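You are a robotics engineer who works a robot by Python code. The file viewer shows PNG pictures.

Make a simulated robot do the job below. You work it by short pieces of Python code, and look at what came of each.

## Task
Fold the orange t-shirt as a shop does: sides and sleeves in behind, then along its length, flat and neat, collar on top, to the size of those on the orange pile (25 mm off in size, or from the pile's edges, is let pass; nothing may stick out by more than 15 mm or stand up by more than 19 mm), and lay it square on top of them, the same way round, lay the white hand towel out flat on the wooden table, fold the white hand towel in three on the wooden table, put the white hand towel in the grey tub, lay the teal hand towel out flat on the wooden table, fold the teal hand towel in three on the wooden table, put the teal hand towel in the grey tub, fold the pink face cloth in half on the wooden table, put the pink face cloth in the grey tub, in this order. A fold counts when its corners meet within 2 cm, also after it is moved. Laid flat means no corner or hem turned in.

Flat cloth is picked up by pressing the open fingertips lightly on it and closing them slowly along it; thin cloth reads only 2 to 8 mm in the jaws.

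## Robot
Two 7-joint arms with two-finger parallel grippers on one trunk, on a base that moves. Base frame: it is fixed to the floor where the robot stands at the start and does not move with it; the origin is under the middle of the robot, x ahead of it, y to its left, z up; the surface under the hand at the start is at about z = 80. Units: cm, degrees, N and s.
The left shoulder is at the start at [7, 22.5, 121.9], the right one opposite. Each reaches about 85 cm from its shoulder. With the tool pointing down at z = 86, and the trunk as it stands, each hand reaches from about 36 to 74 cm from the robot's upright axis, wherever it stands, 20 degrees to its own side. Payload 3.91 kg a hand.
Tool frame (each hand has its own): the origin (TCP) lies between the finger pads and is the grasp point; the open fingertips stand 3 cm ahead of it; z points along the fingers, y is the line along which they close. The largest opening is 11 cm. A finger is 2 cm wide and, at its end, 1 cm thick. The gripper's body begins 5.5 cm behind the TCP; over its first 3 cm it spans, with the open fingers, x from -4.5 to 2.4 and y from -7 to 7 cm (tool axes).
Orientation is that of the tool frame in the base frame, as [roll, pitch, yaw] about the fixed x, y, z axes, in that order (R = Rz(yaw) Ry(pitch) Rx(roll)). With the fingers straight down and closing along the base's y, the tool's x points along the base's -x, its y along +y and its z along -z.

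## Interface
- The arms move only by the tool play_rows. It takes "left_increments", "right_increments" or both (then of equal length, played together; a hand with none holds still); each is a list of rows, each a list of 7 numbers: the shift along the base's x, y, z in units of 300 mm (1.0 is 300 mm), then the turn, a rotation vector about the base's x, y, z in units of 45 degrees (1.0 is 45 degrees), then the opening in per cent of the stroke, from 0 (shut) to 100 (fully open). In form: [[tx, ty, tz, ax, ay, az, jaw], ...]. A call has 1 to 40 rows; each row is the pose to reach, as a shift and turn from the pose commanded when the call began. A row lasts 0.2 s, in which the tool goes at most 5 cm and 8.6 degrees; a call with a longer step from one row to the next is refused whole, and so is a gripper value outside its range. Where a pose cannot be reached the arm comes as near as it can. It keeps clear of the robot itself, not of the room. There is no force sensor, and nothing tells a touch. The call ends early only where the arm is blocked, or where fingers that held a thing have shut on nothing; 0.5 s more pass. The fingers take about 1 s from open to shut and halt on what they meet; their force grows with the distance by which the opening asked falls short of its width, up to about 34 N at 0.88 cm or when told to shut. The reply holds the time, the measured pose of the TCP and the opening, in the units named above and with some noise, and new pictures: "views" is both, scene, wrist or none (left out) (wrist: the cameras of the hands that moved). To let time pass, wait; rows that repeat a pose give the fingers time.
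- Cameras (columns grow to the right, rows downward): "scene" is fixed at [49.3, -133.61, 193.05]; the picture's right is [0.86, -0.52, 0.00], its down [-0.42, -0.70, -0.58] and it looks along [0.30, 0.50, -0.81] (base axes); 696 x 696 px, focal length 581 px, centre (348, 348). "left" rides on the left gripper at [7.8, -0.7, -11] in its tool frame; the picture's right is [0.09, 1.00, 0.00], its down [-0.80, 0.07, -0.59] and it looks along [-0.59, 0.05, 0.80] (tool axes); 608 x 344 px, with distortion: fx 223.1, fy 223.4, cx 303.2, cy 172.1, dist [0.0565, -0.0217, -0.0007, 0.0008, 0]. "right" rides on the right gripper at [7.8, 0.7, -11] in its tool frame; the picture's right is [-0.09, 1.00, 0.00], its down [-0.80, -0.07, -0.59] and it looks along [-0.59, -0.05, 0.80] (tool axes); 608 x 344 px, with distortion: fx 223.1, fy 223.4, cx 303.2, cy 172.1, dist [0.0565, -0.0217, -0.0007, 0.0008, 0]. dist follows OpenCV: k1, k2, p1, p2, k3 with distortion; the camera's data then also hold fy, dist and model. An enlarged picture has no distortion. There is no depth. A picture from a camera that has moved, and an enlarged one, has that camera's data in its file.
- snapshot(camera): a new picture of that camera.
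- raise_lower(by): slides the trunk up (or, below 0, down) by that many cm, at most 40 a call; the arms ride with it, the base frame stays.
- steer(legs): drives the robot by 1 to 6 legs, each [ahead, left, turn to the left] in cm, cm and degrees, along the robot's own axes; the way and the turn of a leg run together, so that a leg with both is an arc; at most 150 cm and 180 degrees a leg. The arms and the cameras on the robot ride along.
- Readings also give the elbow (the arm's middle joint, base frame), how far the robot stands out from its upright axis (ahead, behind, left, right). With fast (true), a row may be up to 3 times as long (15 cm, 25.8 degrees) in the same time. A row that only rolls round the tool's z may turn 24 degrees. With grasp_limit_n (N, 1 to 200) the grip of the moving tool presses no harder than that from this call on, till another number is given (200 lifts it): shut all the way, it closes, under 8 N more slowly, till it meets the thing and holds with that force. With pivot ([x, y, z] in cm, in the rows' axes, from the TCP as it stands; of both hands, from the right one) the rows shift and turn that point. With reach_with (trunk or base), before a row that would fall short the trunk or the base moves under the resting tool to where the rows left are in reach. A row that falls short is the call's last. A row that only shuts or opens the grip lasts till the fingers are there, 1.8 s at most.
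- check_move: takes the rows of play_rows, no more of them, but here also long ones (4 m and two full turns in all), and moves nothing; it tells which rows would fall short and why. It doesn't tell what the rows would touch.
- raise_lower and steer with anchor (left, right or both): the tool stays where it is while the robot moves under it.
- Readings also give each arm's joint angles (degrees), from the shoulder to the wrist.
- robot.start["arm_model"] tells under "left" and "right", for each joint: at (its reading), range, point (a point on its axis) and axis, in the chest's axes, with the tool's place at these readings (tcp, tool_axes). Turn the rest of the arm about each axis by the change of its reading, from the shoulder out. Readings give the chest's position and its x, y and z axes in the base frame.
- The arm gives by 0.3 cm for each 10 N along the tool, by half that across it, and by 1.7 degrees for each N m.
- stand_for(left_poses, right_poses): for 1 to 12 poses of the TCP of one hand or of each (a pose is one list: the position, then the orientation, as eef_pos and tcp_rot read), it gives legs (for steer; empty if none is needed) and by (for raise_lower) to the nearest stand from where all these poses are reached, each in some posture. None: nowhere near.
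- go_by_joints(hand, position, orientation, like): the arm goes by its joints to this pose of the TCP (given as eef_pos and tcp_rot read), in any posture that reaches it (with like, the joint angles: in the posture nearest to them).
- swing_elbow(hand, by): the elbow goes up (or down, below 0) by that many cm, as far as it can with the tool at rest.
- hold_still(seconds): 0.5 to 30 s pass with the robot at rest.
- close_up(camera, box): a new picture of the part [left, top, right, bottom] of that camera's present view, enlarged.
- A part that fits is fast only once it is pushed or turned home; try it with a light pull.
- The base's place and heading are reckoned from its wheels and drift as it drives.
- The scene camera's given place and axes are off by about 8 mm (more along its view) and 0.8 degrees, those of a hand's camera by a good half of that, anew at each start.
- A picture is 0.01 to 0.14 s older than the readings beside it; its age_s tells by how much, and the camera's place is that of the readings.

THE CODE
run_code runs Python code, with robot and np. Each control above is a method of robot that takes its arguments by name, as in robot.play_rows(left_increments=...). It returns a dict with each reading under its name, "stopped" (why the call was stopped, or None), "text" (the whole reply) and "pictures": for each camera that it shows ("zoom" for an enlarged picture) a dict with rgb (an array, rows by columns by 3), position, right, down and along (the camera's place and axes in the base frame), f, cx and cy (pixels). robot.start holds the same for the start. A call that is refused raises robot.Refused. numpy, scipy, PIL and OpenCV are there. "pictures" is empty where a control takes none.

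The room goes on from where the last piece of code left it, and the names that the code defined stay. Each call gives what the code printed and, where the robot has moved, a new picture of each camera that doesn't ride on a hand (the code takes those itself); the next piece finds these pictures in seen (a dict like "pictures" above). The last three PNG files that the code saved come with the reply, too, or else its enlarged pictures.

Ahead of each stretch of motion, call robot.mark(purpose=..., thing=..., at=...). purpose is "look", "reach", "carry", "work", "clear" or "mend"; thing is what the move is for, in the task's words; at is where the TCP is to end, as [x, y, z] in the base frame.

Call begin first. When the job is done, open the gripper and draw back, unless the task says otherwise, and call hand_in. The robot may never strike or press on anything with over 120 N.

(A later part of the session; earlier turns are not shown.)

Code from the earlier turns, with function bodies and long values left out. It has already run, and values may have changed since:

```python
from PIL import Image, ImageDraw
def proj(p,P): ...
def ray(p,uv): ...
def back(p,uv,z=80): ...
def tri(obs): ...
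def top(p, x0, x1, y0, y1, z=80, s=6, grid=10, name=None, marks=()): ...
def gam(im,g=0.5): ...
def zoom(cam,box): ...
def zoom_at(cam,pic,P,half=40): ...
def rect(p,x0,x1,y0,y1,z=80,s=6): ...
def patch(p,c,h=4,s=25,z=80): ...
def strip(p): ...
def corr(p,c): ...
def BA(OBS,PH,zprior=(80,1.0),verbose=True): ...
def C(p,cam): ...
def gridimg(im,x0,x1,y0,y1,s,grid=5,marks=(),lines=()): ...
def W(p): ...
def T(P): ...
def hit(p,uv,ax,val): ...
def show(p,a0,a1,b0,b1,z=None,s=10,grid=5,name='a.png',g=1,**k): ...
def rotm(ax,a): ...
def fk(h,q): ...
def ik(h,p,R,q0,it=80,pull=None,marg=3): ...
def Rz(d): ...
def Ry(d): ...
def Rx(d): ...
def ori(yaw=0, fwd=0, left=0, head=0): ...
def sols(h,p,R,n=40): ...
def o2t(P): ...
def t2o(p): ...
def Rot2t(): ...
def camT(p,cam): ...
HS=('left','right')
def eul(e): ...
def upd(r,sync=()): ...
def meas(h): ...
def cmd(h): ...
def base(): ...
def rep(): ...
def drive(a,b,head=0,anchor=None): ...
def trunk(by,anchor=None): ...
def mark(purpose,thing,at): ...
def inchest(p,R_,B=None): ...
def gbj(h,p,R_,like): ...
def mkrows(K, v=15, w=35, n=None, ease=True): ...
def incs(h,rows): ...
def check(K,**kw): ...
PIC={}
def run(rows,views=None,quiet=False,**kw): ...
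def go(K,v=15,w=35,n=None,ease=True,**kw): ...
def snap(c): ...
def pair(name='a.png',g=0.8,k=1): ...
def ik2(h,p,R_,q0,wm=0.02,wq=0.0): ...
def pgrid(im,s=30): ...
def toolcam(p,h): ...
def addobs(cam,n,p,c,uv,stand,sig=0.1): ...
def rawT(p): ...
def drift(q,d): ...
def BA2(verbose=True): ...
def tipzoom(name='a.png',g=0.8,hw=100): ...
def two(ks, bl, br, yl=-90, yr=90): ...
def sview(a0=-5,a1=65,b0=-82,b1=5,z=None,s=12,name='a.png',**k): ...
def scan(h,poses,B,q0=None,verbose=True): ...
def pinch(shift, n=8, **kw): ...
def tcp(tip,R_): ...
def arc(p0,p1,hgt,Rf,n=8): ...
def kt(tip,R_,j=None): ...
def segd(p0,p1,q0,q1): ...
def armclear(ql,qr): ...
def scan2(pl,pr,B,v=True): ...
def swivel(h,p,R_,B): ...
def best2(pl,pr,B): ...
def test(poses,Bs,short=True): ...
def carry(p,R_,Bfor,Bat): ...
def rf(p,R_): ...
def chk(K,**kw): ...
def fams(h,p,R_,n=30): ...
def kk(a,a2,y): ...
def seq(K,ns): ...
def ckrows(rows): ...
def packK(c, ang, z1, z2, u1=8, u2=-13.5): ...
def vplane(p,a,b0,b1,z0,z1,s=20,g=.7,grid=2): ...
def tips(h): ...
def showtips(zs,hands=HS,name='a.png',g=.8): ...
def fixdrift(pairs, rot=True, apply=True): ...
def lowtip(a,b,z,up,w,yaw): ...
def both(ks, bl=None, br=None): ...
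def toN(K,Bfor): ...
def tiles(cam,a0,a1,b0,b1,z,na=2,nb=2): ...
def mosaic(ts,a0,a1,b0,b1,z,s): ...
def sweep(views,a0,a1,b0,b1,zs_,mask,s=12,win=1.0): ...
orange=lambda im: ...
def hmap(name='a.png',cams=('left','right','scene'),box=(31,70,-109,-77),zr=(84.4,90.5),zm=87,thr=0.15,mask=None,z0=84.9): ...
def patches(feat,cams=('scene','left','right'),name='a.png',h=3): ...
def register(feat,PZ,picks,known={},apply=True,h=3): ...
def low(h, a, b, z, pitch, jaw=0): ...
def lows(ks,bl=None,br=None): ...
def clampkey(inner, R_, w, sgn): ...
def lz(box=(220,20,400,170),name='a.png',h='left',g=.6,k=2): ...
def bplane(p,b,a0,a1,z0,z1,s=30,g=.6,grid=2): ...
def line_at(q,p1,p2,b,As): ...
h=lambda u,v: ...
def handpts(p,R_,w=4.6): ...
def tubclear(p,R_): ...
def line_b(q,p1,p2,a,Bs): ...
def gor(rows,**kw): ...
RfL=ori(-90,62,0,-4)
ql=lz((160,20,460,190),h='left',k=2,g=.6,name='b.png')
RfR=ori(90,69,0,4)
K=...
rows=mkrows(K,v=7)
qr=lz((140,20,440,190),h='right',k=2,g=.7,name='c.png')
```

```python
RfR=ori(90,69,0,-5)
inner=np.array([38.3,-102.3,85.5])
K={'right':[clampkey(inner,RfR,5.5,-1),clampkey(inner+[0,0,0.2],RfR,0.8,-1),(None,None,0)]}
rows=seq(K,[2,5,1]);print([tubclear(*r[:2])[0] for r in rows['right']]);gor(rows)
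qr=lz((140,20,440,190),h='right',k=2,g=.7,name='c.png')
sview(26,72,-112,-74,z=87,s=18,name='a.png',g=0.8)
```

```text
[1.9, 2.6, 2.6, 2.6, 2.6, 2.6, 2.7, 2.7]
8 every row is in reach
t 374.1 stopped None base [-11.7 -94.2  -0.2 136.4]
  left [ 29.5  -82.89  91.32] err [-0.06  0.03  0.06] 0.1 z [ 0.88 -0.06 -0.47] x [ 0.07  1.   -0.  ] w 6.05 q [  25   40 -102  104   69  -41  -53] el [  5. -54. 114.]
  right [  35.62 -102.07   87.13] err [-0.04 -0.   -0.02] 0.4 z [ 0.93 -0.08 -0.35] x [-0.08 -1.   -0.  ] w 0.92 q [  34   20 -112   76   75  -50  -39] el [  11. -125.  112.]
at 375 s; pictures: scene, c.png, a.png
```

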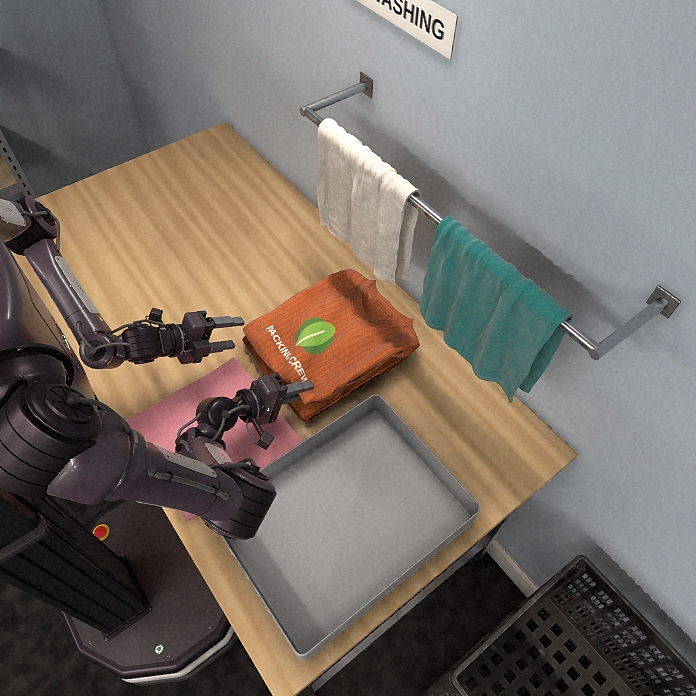

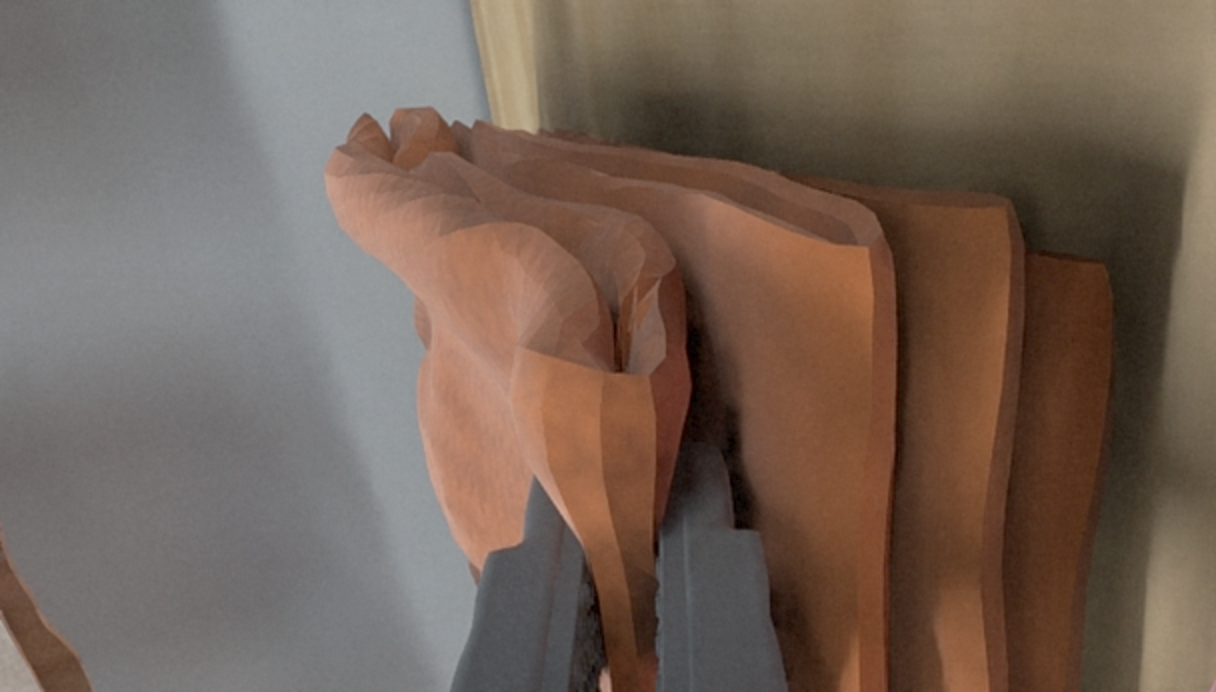

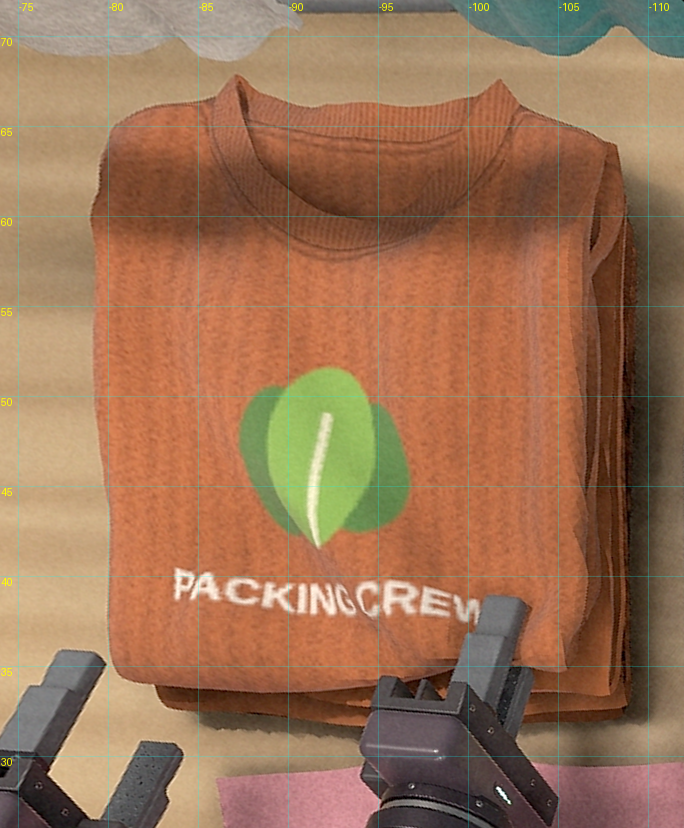

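```python
pr,Rr=cmd('right');tr=pr+3*Rr[:,2]
K={'right':[kt(tr+[-1.6,-1.3,0],Rz(-1)@Rr)]}
rows=mkrows(K,n=5);print([tubclear(*r[:2])[0] for r in rows['right']]);gor(rows)
qr=lz((140,20,440,190),h='right',k=2,g=.7,name='c.png')
ql=lz((160,20,460,190),h='left',k=2,g=.6,name='b.png')
sview(26,72,-112,-74,z=87,s=18,name='a.png',g=0.8)
```

```text
[2.6, 2.3, 2.0, 1.7, 1.6]
5 every row is in reach
t 376.0 stopped None base [-11.7 -94.2  -0.2 136.3]
  left [ 29.48 -82.88  91.31] err [-0.08  0.03  0.05] 0.1 z [ 0.88 -0.06 -0.47] x [ 0.07  1.   -0.  ] w 6.05 q [  25   40 -102  105   69  -41  -53] el [  5. -54. 114.]
  right [  34.01 -103.29   87.21] err [-0.05  0.03  0.06] 0.4 z [ 0.93 -0.09 -0.36] x [-0.1 -1.  -0. ] w 0.92 q [  30   22 -110   79   79  -48  -43] el [   9. -126.  111.]
at 377 s; pictures: scene, c.png, b.png, a.png
```

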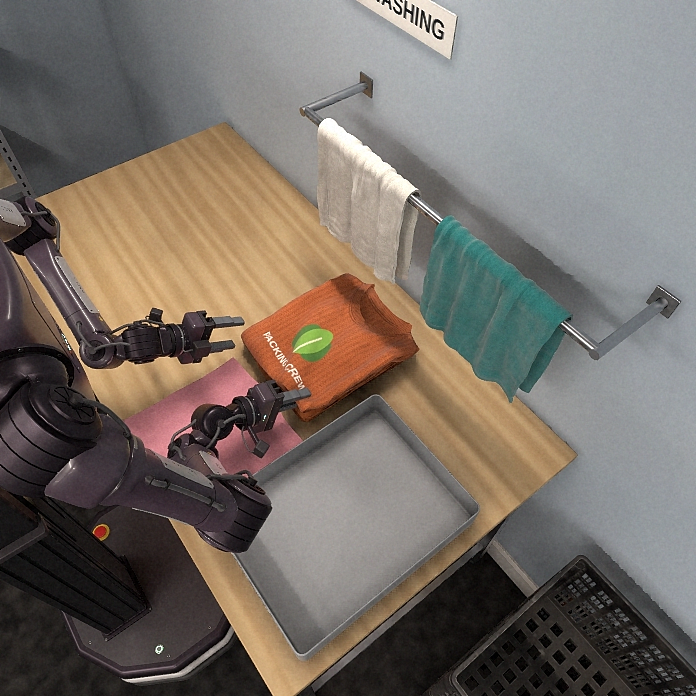

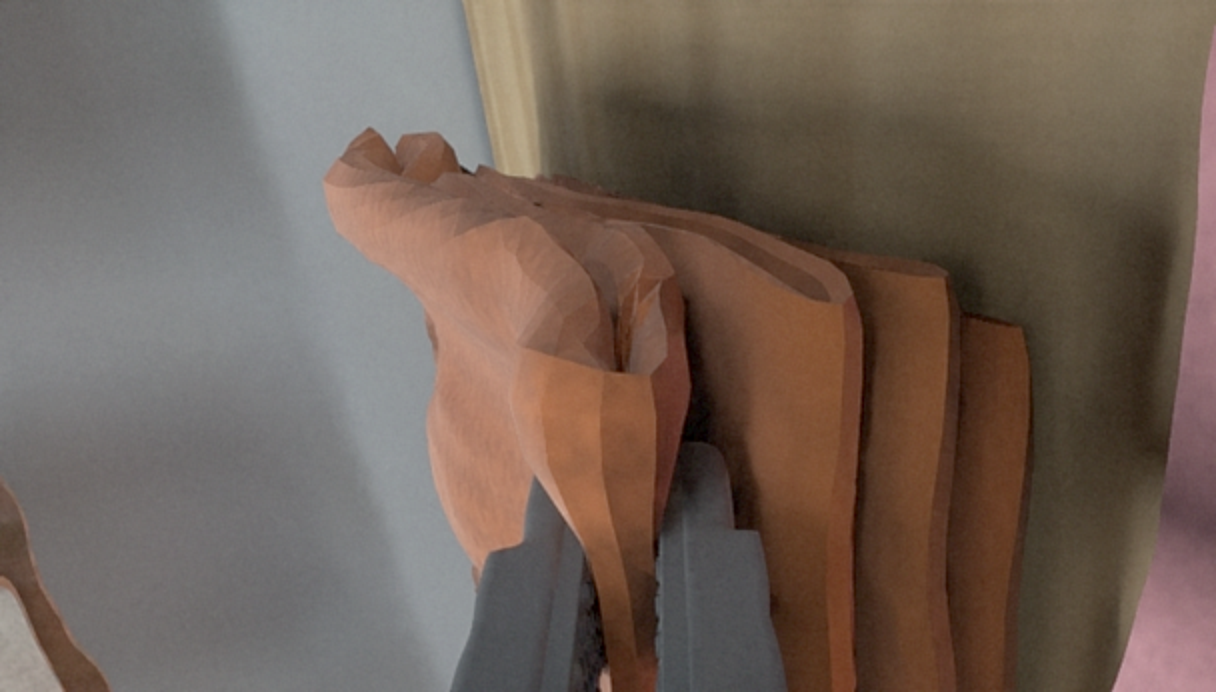

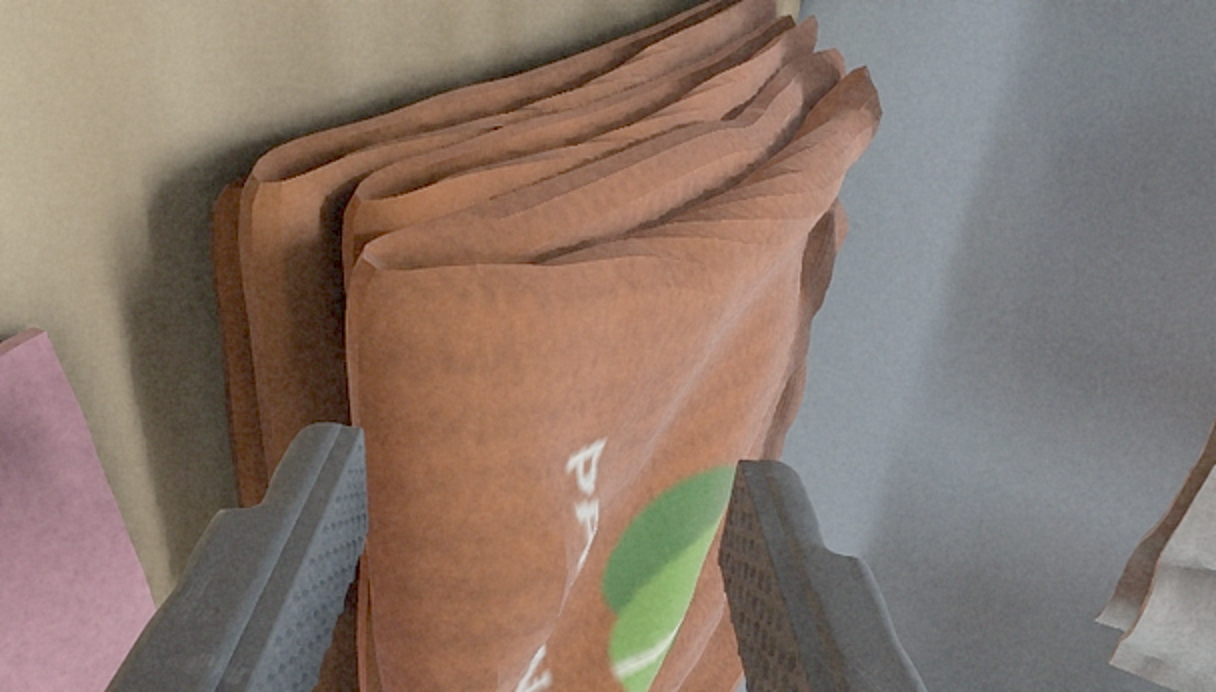

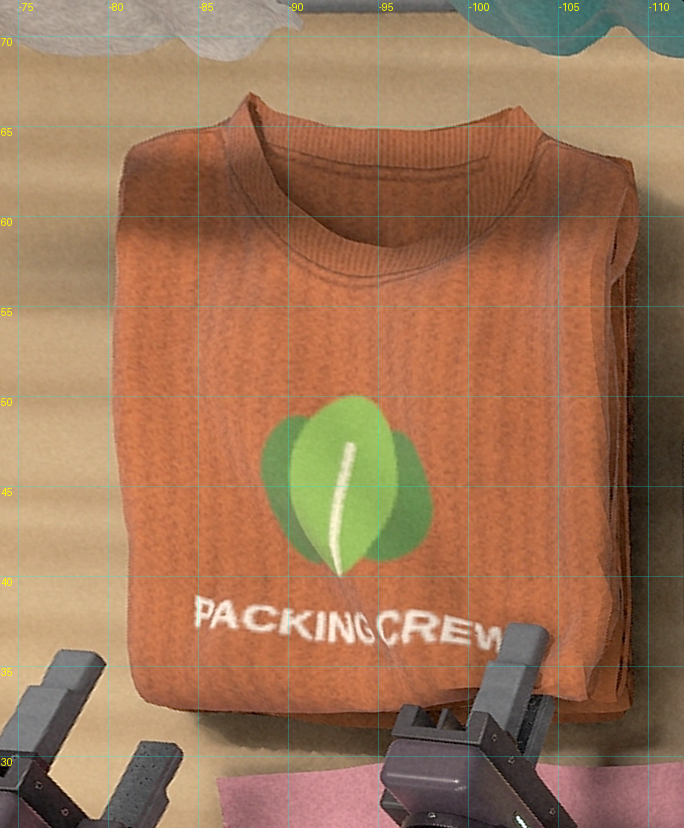

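```python
V,Hh,cf=hmap('c.png',zr=(84.4,91.5))
qs=camT(PIC['zs'],'scene')
I=Image.fromarray(np.vstack([gam(snap(c)['rgb'],.7) for c in HS]));I.resize((1216,1376),Image.BICUBIC).save('b.png')
```

```text
at 384 s; pictures: c.png, b.png
```

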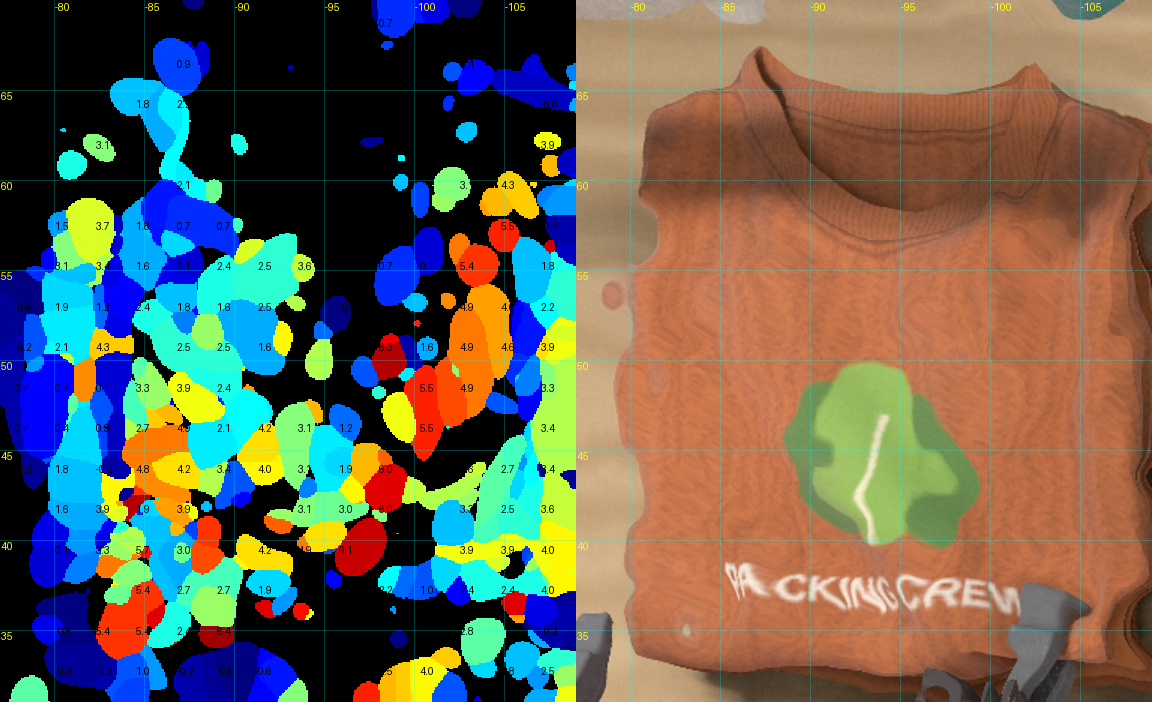

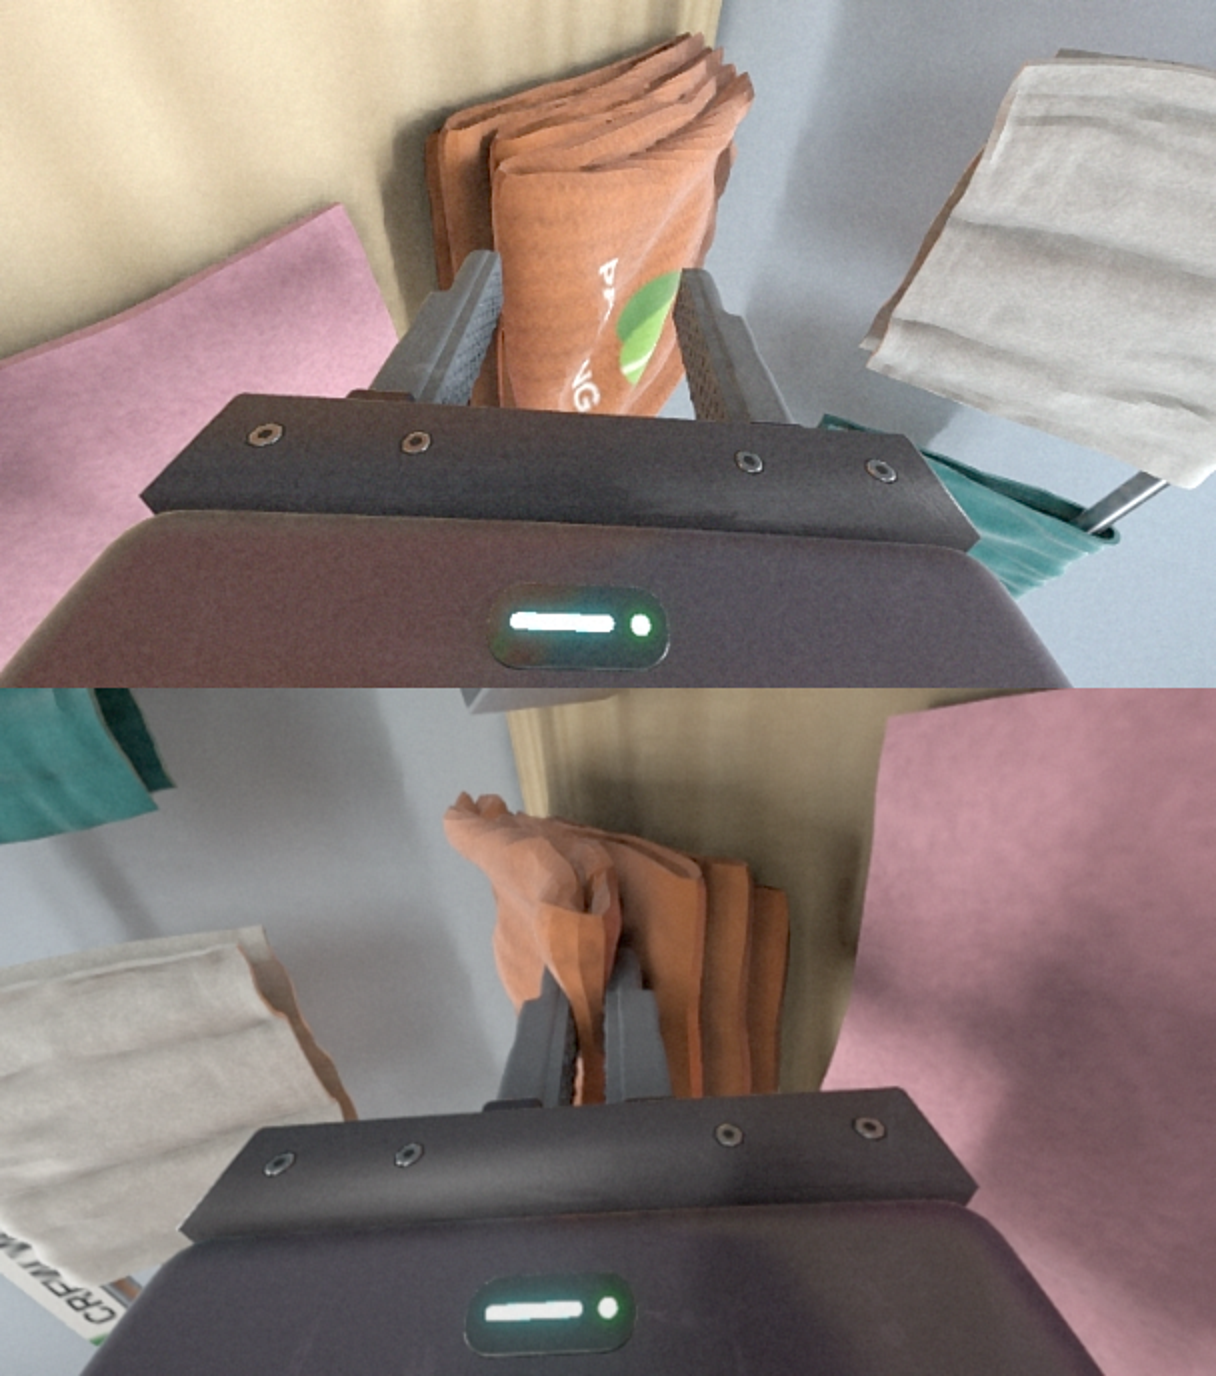

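```python
print('L pack',line_at(ql,h(346,320),h(352,425),-84,[32,33,34,35]))
print('L corner',[hit(ql,h(368,258),1,b).round(1) for b in(-80.5,-81.5,-82.5)])
print('L pile corner',[hit(ql,h(355,195),1,b).round(1) for b in(-79,-80,-81)])
print('L top',line_at(ql,h(600,520),h(545,640),-84,[37,39,41]))
```

```text
L pack [(32, 85.88), (33, 85.04), (34, 84.2), (35, 83.36)]
L corner [array([ 33.6, -80.5,  85.3]), array([ 35.9, -81.5,  83.4]), array([ 38.1, -82.5,  81.6])]
L pile corner [array([ 32.3, -79. ,  86.2]), array([ 35.1, -80. ,  83.9]), array([ 37.8, -81. ,  81.6])]
L top [(37, 89.55), (39, 89.09), (41, 88.63)]
at 384 s; pictures: none, as the robot has not moved
```

```python
Rv=ori(-90,3)
mark('mend','orange t-shirt',(43.5,-82.7,88.7))
K={'left':[kt((35,-83,94.5),ori(-90,42),80),kt((42,-84,93),ori(-90,12),95),kt((43.5,-84.5,89.5),Rv,95),kt((43.5,-84.5,85.7),Rv,95)]}
gor(mkrows(K,v=14,w=36),quiet=True)
run(seq({'left':[kt((43.5,-82.6,85.7),Rv,95)]},[4]))
sview(26,72,-112,-74,z=87,s=18,name='a.png',g=0.8);pair('b.png',k=1.7,g=.7)
```

```text
12 every row is in reach
t 387.7 stopped None base [-11.7 -94.2  -0.2 136.3]
  left [ 43.29 -82.69  88.76] err [-0.05 -0.09  0.06] 0.3 z [ 0.05  0.   -1.  ] x [-0.  1.  0.] w 10.34 q [ 21  -2 -10  71 -26 -88 -53] el [  8. -73. 109.]
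  right [  34.05 -103.33   87.21] err [-0.01 -0.01  0.06] 0.4 z [ 0.93 -0.09 -0.36] x [-0.1 -1.  -0. ] w 0.92 q [  30   22 -110   79   79  -48  -43] el [   9. -126.  112.]
at 389 s; pictures: scene, a.png, b.png
```

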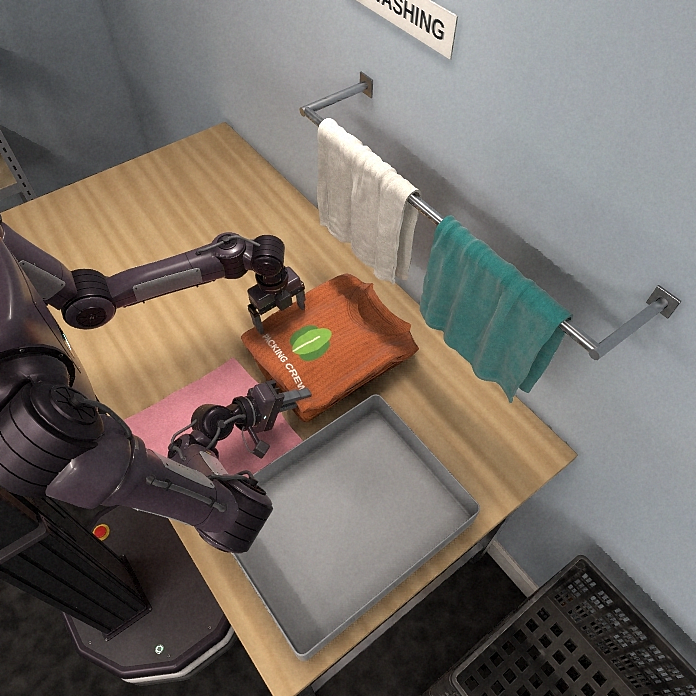

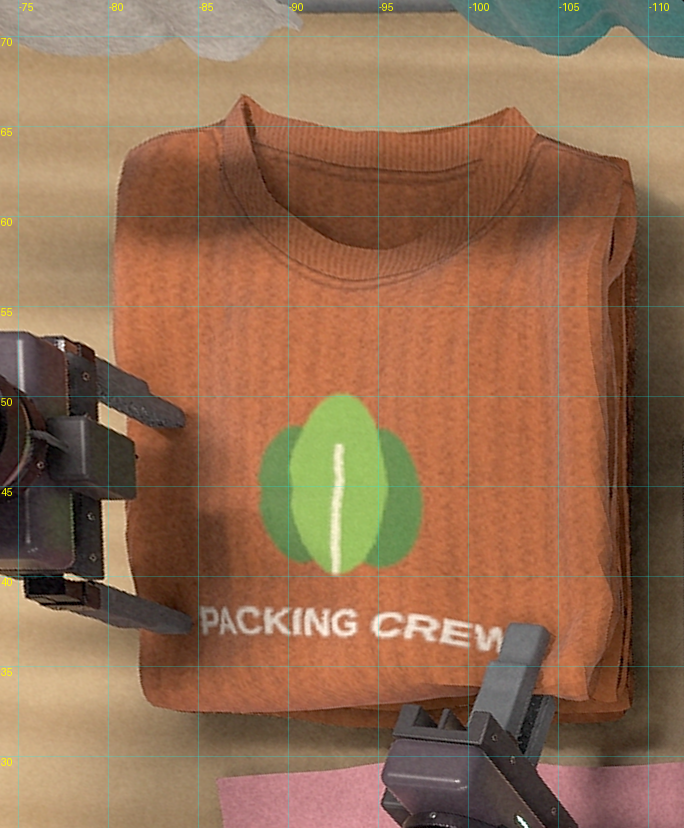

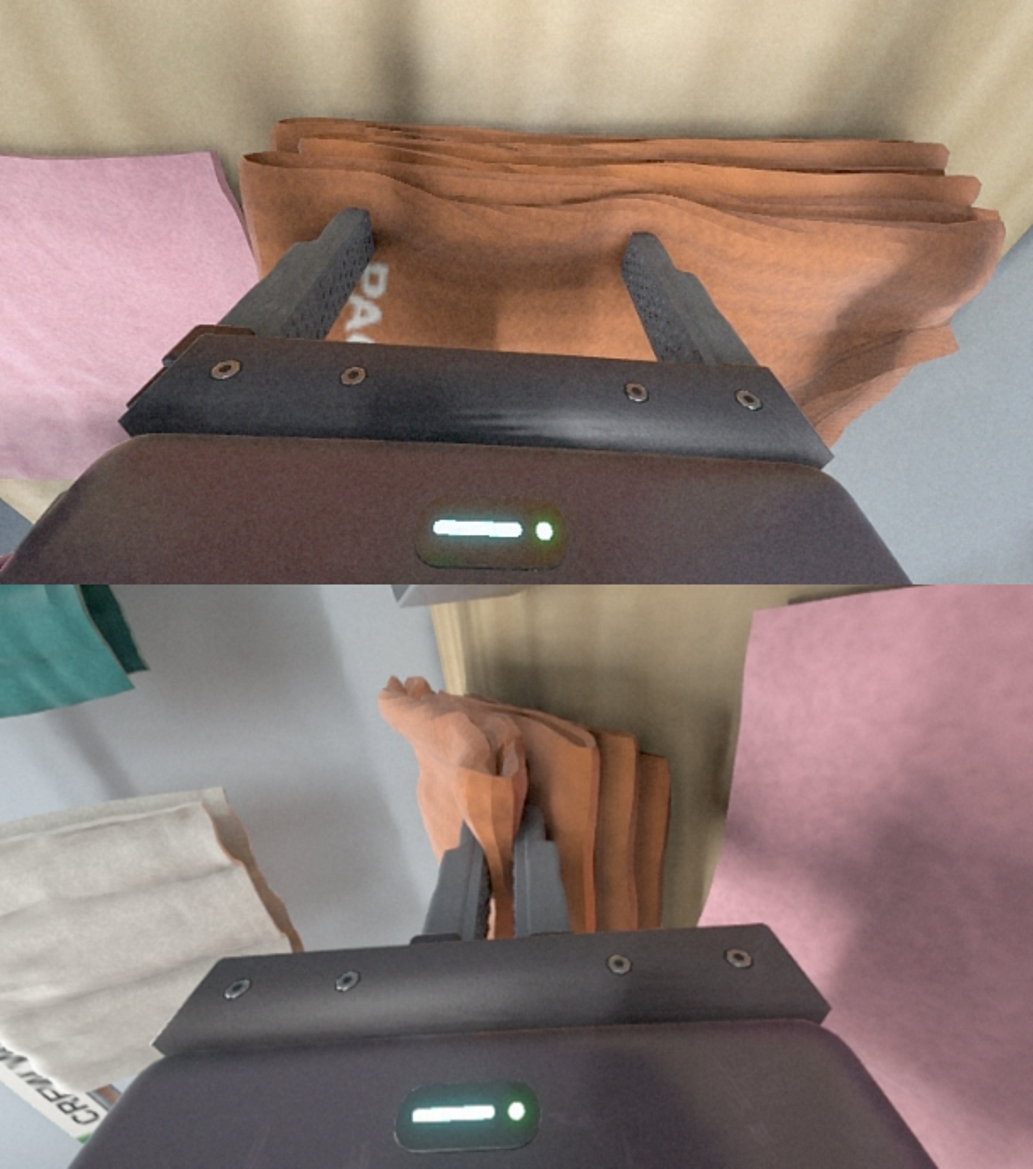

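```python
pr,Rr=cmd('right');tr=pr+3*Rr[:,2];up=-Rr[:,1]
mark('clear','orange t-shirt',(30,-103,90))
rows=seq({'right':[kt(tr+up*1.3,Rr,32),kt(tr+up*1.5+[-4.8,0.5,0.8],Rr,36)]},[3,4]);print([tubclear(*r[:2])[0] for r in rows['right']]);gor(rows,quiet=True)
Rp=ori(90,4)
mark('mend','orange t-shirt',(47,-105.5,94.5))
K={'right':[kt((33,-103.5,93.5),ori(90,50,0,-3),42),kt((42,-105,95),ori(90,20),45),kt((46.5,-105.6,92.5),Rp,45)],
   'left':[kt((43.5,-82.6,89),Rv,95),kt((43,-81,94),ori(-90,12),80),kt((43,-79,96),ori(-90,20),70)]}
rows=mkrows(K,v=14,w=36);print([tubclear(*r[:2])[0] for r in rows['right']]);gor(rows)
sview(26,72,-112,-74,z=87,s=18,name='a.png',g=0.8);pair('b.png',k=1.7,g=.7)
V,Hh,cf=hmap('c.png',zr=(84.4,91.5))
```

```text
[1.6, 1.6, 1.5, 1.7, 1.8, 2.0, 2.1]
7 every row is in reach
[2.7, 4.8, 7.7, 8.9, 9.5, 10.2, 11.0, 11.8, 12.4, 12.3, 12.0, 11.8]
12 every row is in reach
t 393.8 stopped None base [-11.7 -94.2  -0.2 136.4]
  left [ 41.99 -78.98  98.83] err [0.01 0.02 0.01] 0.2 z [ 0.34 -0.   -0.94] x [-0.  1. -0.] w 7.85 q [  9   2  -7 101 -30 -90 -52] el [  2. -71. 107.]
  right [  46.28 -105.58   95.59] err [-0.01  0.02  0.1 ] 0.3 z [ 0.07  0.01 -1.  ] x [ 0.   -1.   -0.01] w 4.96 q [ 25  -5 -12  75   2 -96 -79] el [  10. -114.  110.]
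at 394 s; pictures: scene, a.png, b.png, c.png
```

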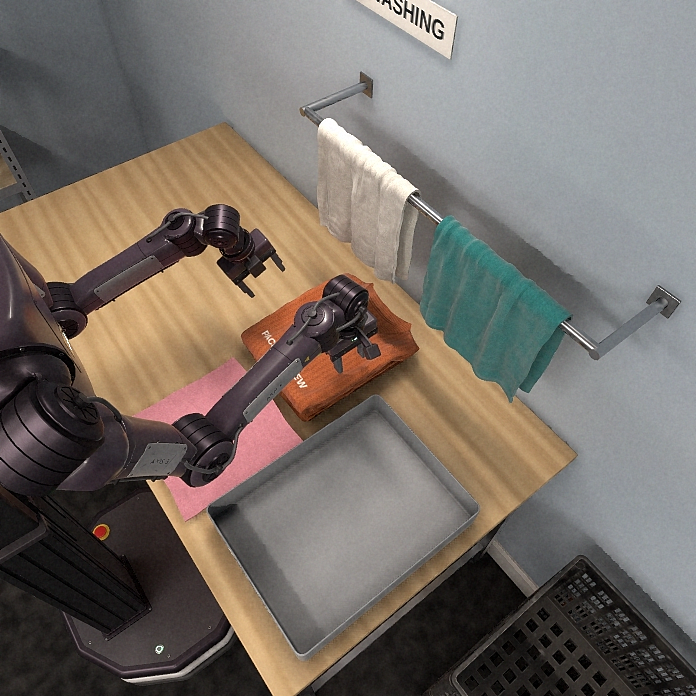

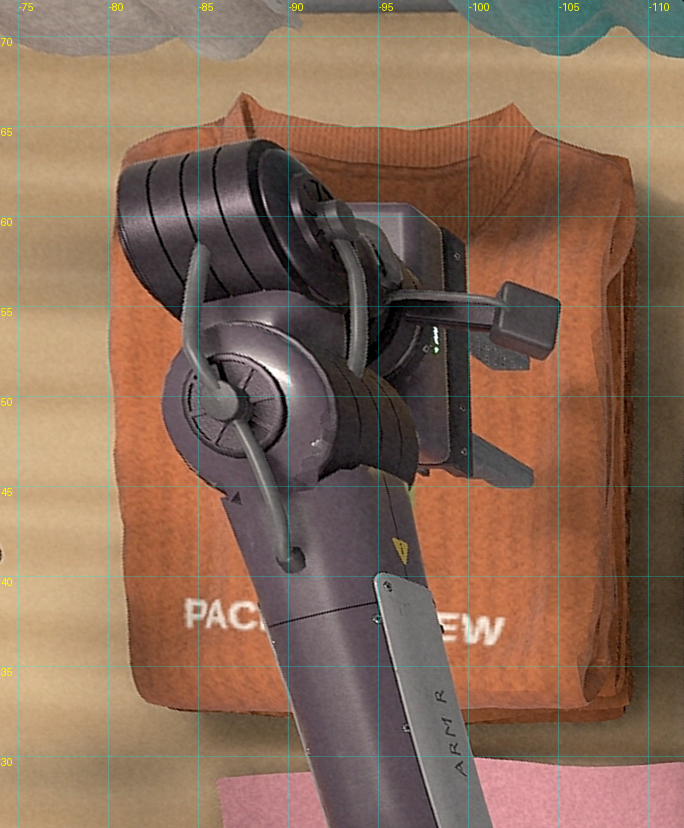

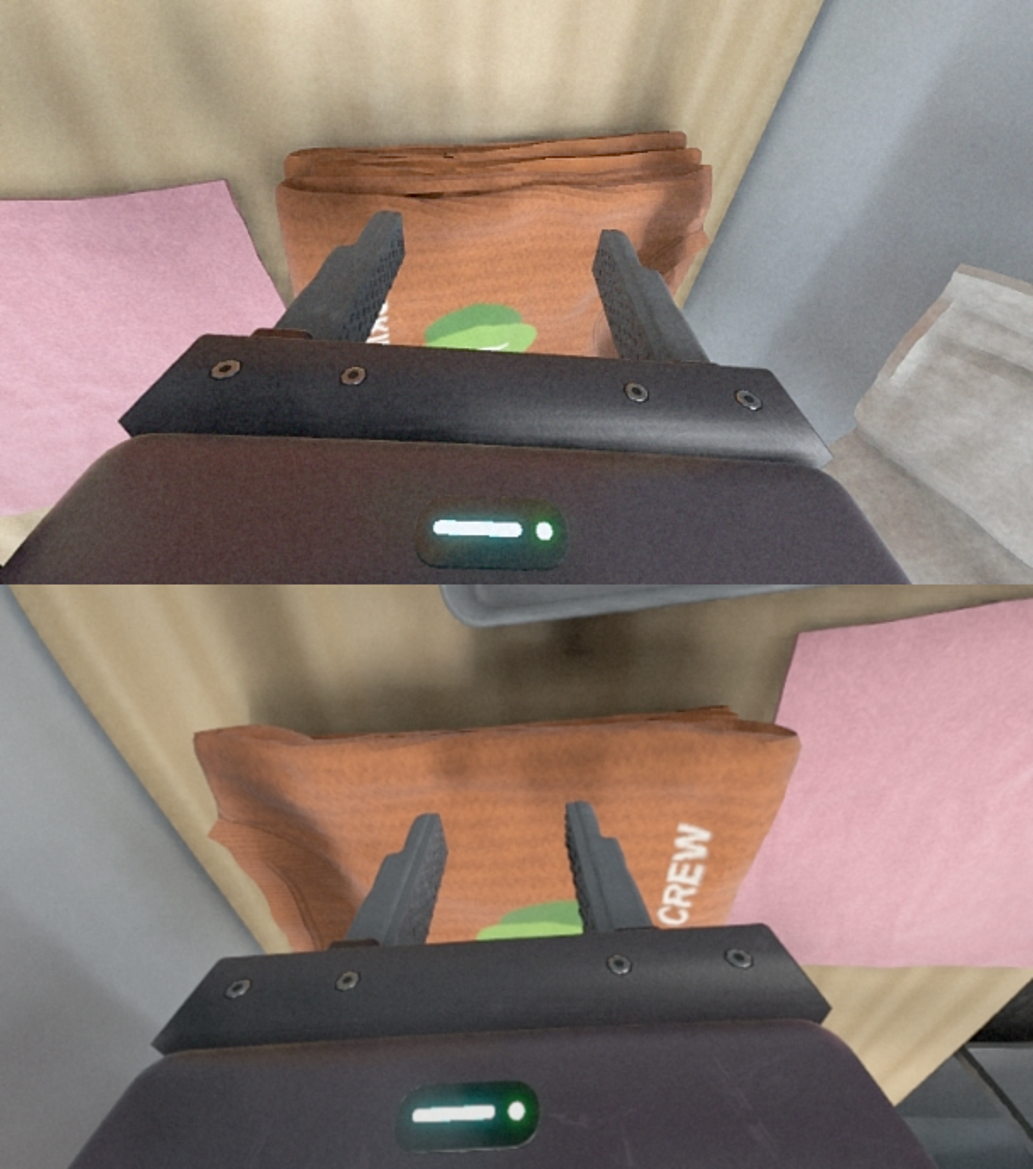

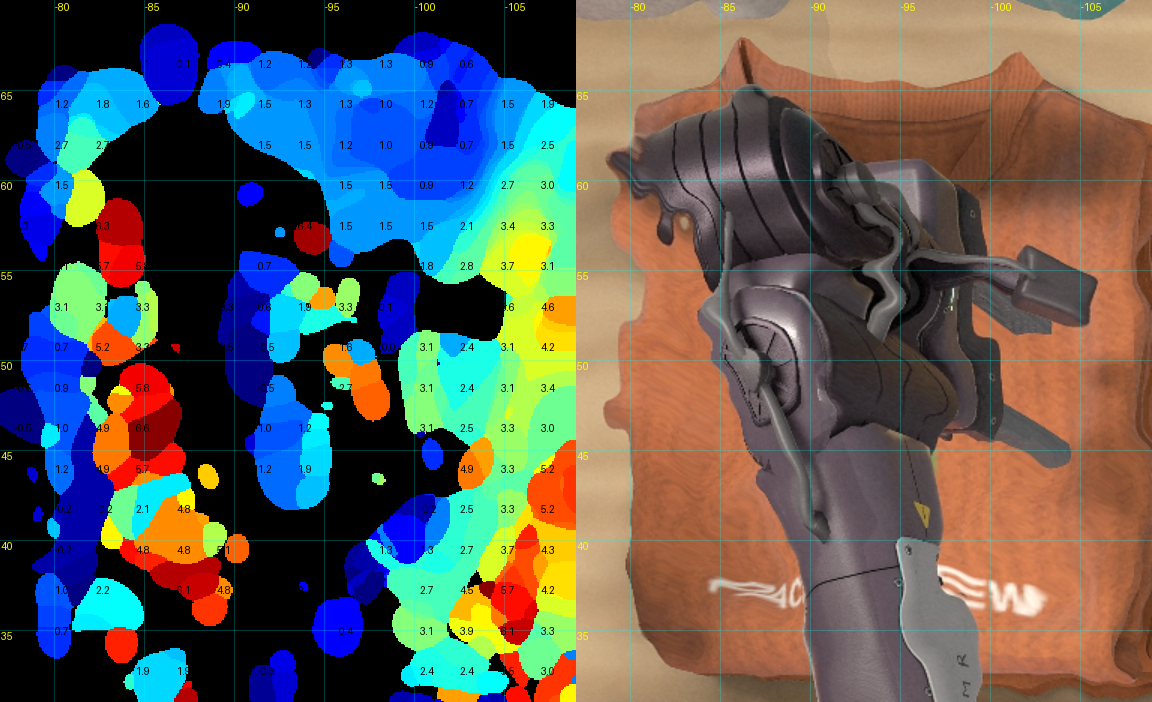

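```python
def pat(a,b,z,R_,top=90.3): return [kt((a,b,top),R_),kt((a,b,z),R_),kt((a,b,top-0.8),R_)]
mark('work','orange t-shirt',(40,-105.5,88))
K={'right':pat(47.5,-105.9,85.0,ori(90,3))+pat(55,-106,85.0,ori(90,9))+pat(39.5,-105.5,85.0,ori(90,0))}
rows=seq(K,[2,3,2,3,3,2,4,3,2]);print(min(tubclear(*r[:2])[0] for r in rows['right']));gor(rows,quiet=True)
K={'right':[kt((36,-104,96),ori(90,18),55),kt((33,-103,101),ori(90,30),60)],'left':[kt((40,-79,99),ori(-90,25),65),kt((38,-79,101),ori(-90,28),60)]}
gor(mkrows(K,v=15))
sview(26,72,-112,-74,z=87,s=18,name='a.png',g=0.8);pair('b.png',k=1.7,g=.7)
V,Hh,cf=hmap('c.png',zr=(84.4,91))
```

```text
5.5
24 every row is in reach
7 every row is in reach
t 401.5 stopped None base [-11.7 -94.2  -0.2 136.4]
  left [ 36.53 -78.96 103.67] err [-0.06  0.04  0.02] 0.3 z [ 0.47  0.   -0.88] x [-0.  1. -0.] w 6.56 q [ -2   5  -8 120 -31 -90 -49] el [ -3. -69. 106.]
  right [  31.49 -103.06  103.67] err [-0.01 -0.06  0.07] 0.3 z [ 0.5   0.   -0.86] x [ 0. -1. -0.] w 6.66 q [  2  24 -37 127   0 -90 -47] el [  -2. -128.  108.]
at 402 s; pictures: scene, a.png, b.png, c.png
```

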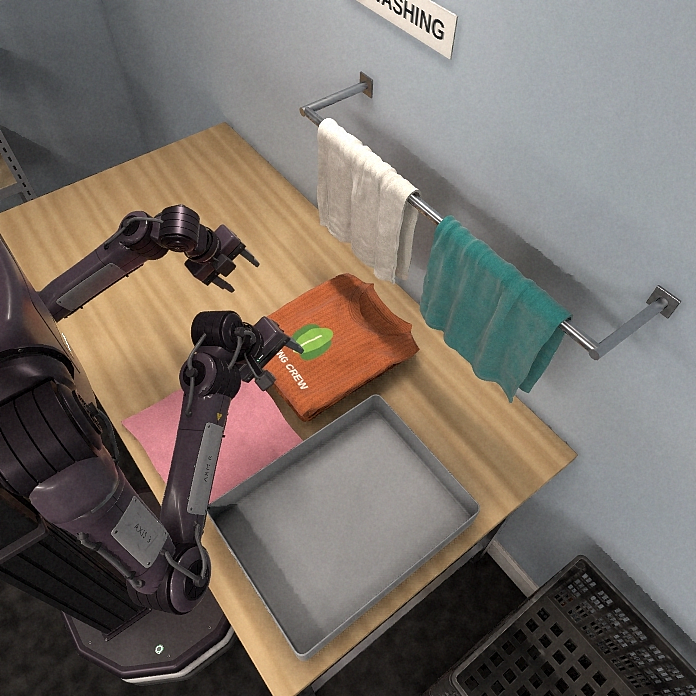

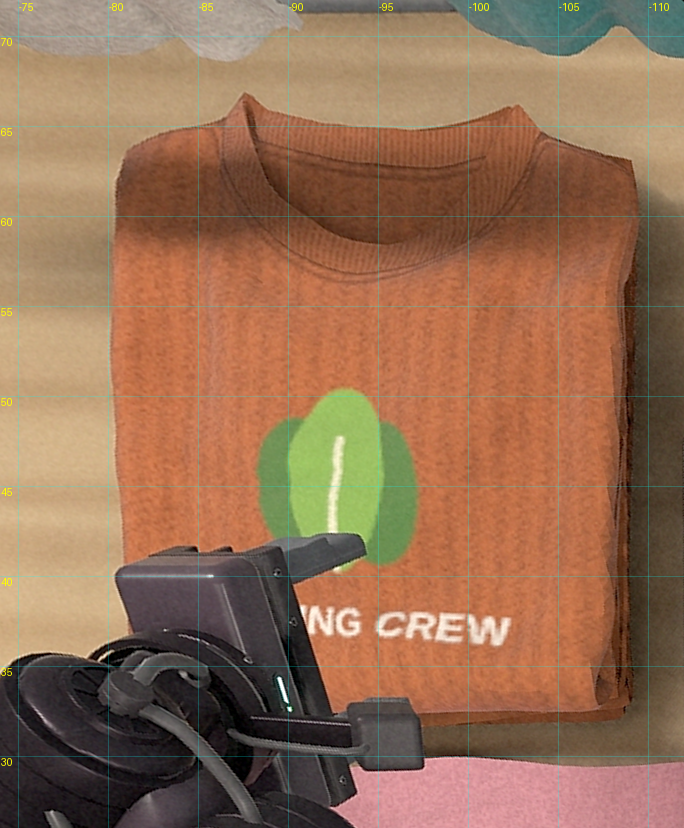

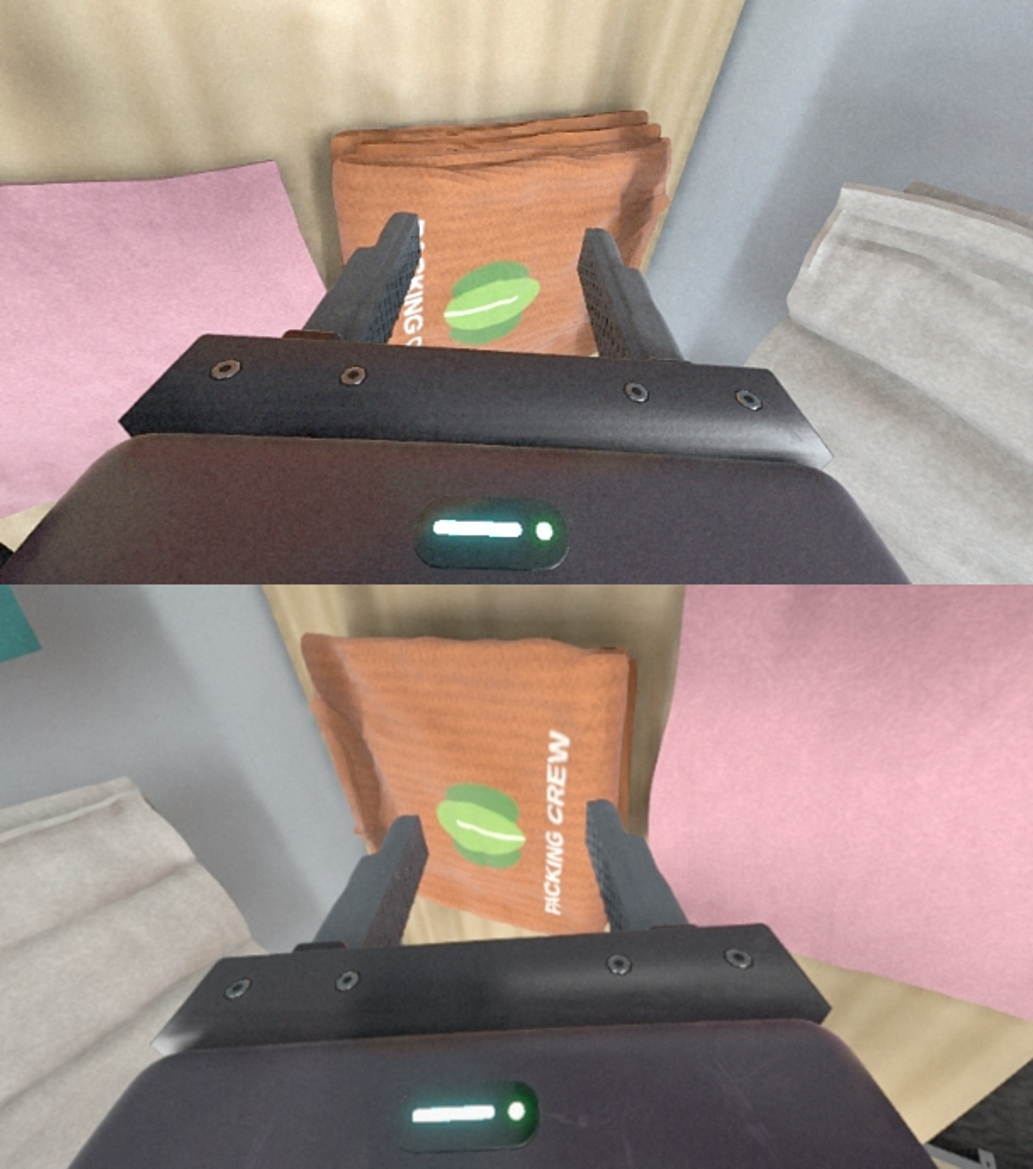

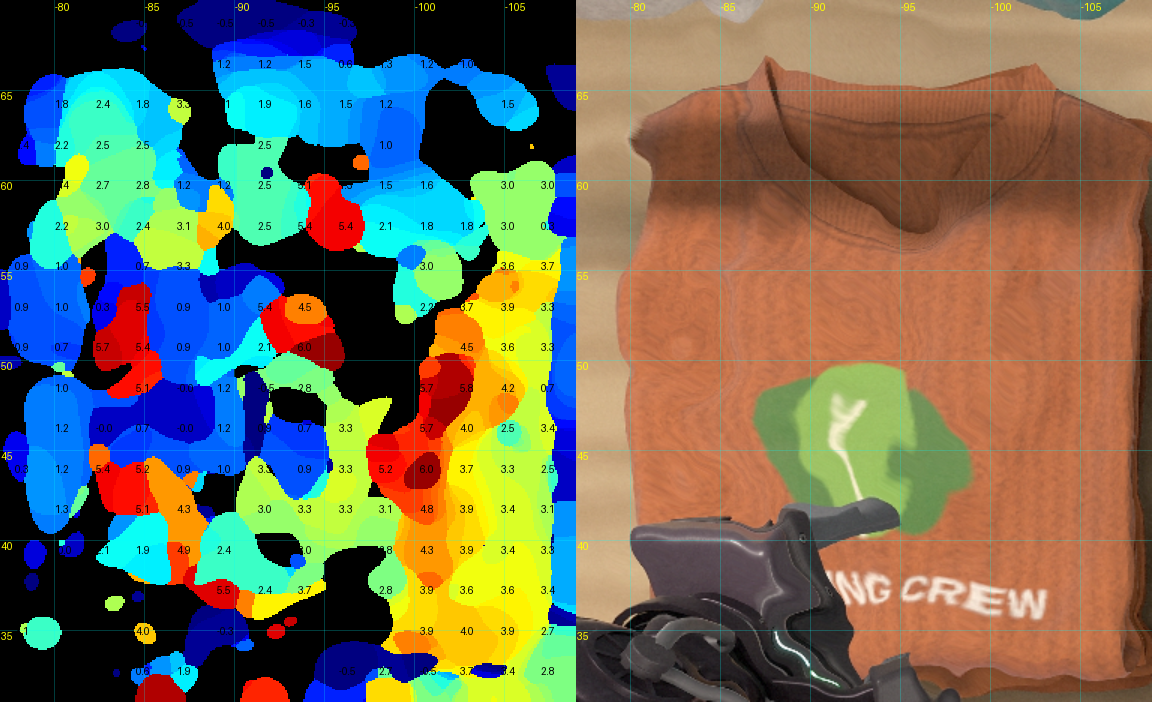

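```python
feat={'stem':(47.5,-92.8,87.5),'leaftop':(50.3,-93.2,87.5),'W':(36.8,-102,88),'tipL':(66.8,-87.4,86.5),'pink':(30.2,-81.4,80.5),'lobeL':(48.6,-90.3,87.5)}
PZ=patches(feat,name='a.png')
```

```text
at 402 s; pictures: a.png
```

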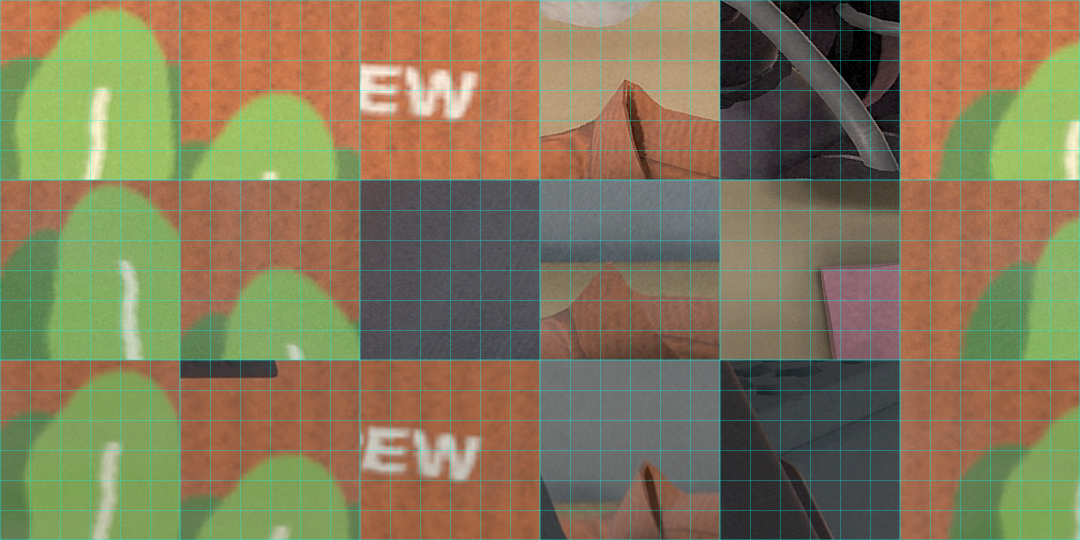

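```python
picks={('scene','stem'):(102,89),('left','stem'):(124,81),('right','stem'):(113,84),
('scene','W'):(476-360,72),('right','W'):(479-360,437-360),
('scene','tipL'):(626-540,80),('left','tipL'):(610-540,262-180),('right','tipL'):(647-540,461-360),
('left','pink'):(822-720,269-180)}
register(feat,PZ,picks,known={'pink':np.array([30.2,-81.4,80.5])})
V,Hh,cf=hmap('c.png',zr=(84.4,90.5))
```

```text
drift step [-0.17  0.39  0.04] rms 0.58
   W [  37.84 -102.08   86.49]
   pink [ 30.11 -81.4   80.5 ]
   stem [ 47.45 -93.3   87.7 ]
   tipL [ 67.7  -86.72  85.7 ]
DR [-0.51 -2.5  -0.91]
at 402 s; pictures: c.png
```

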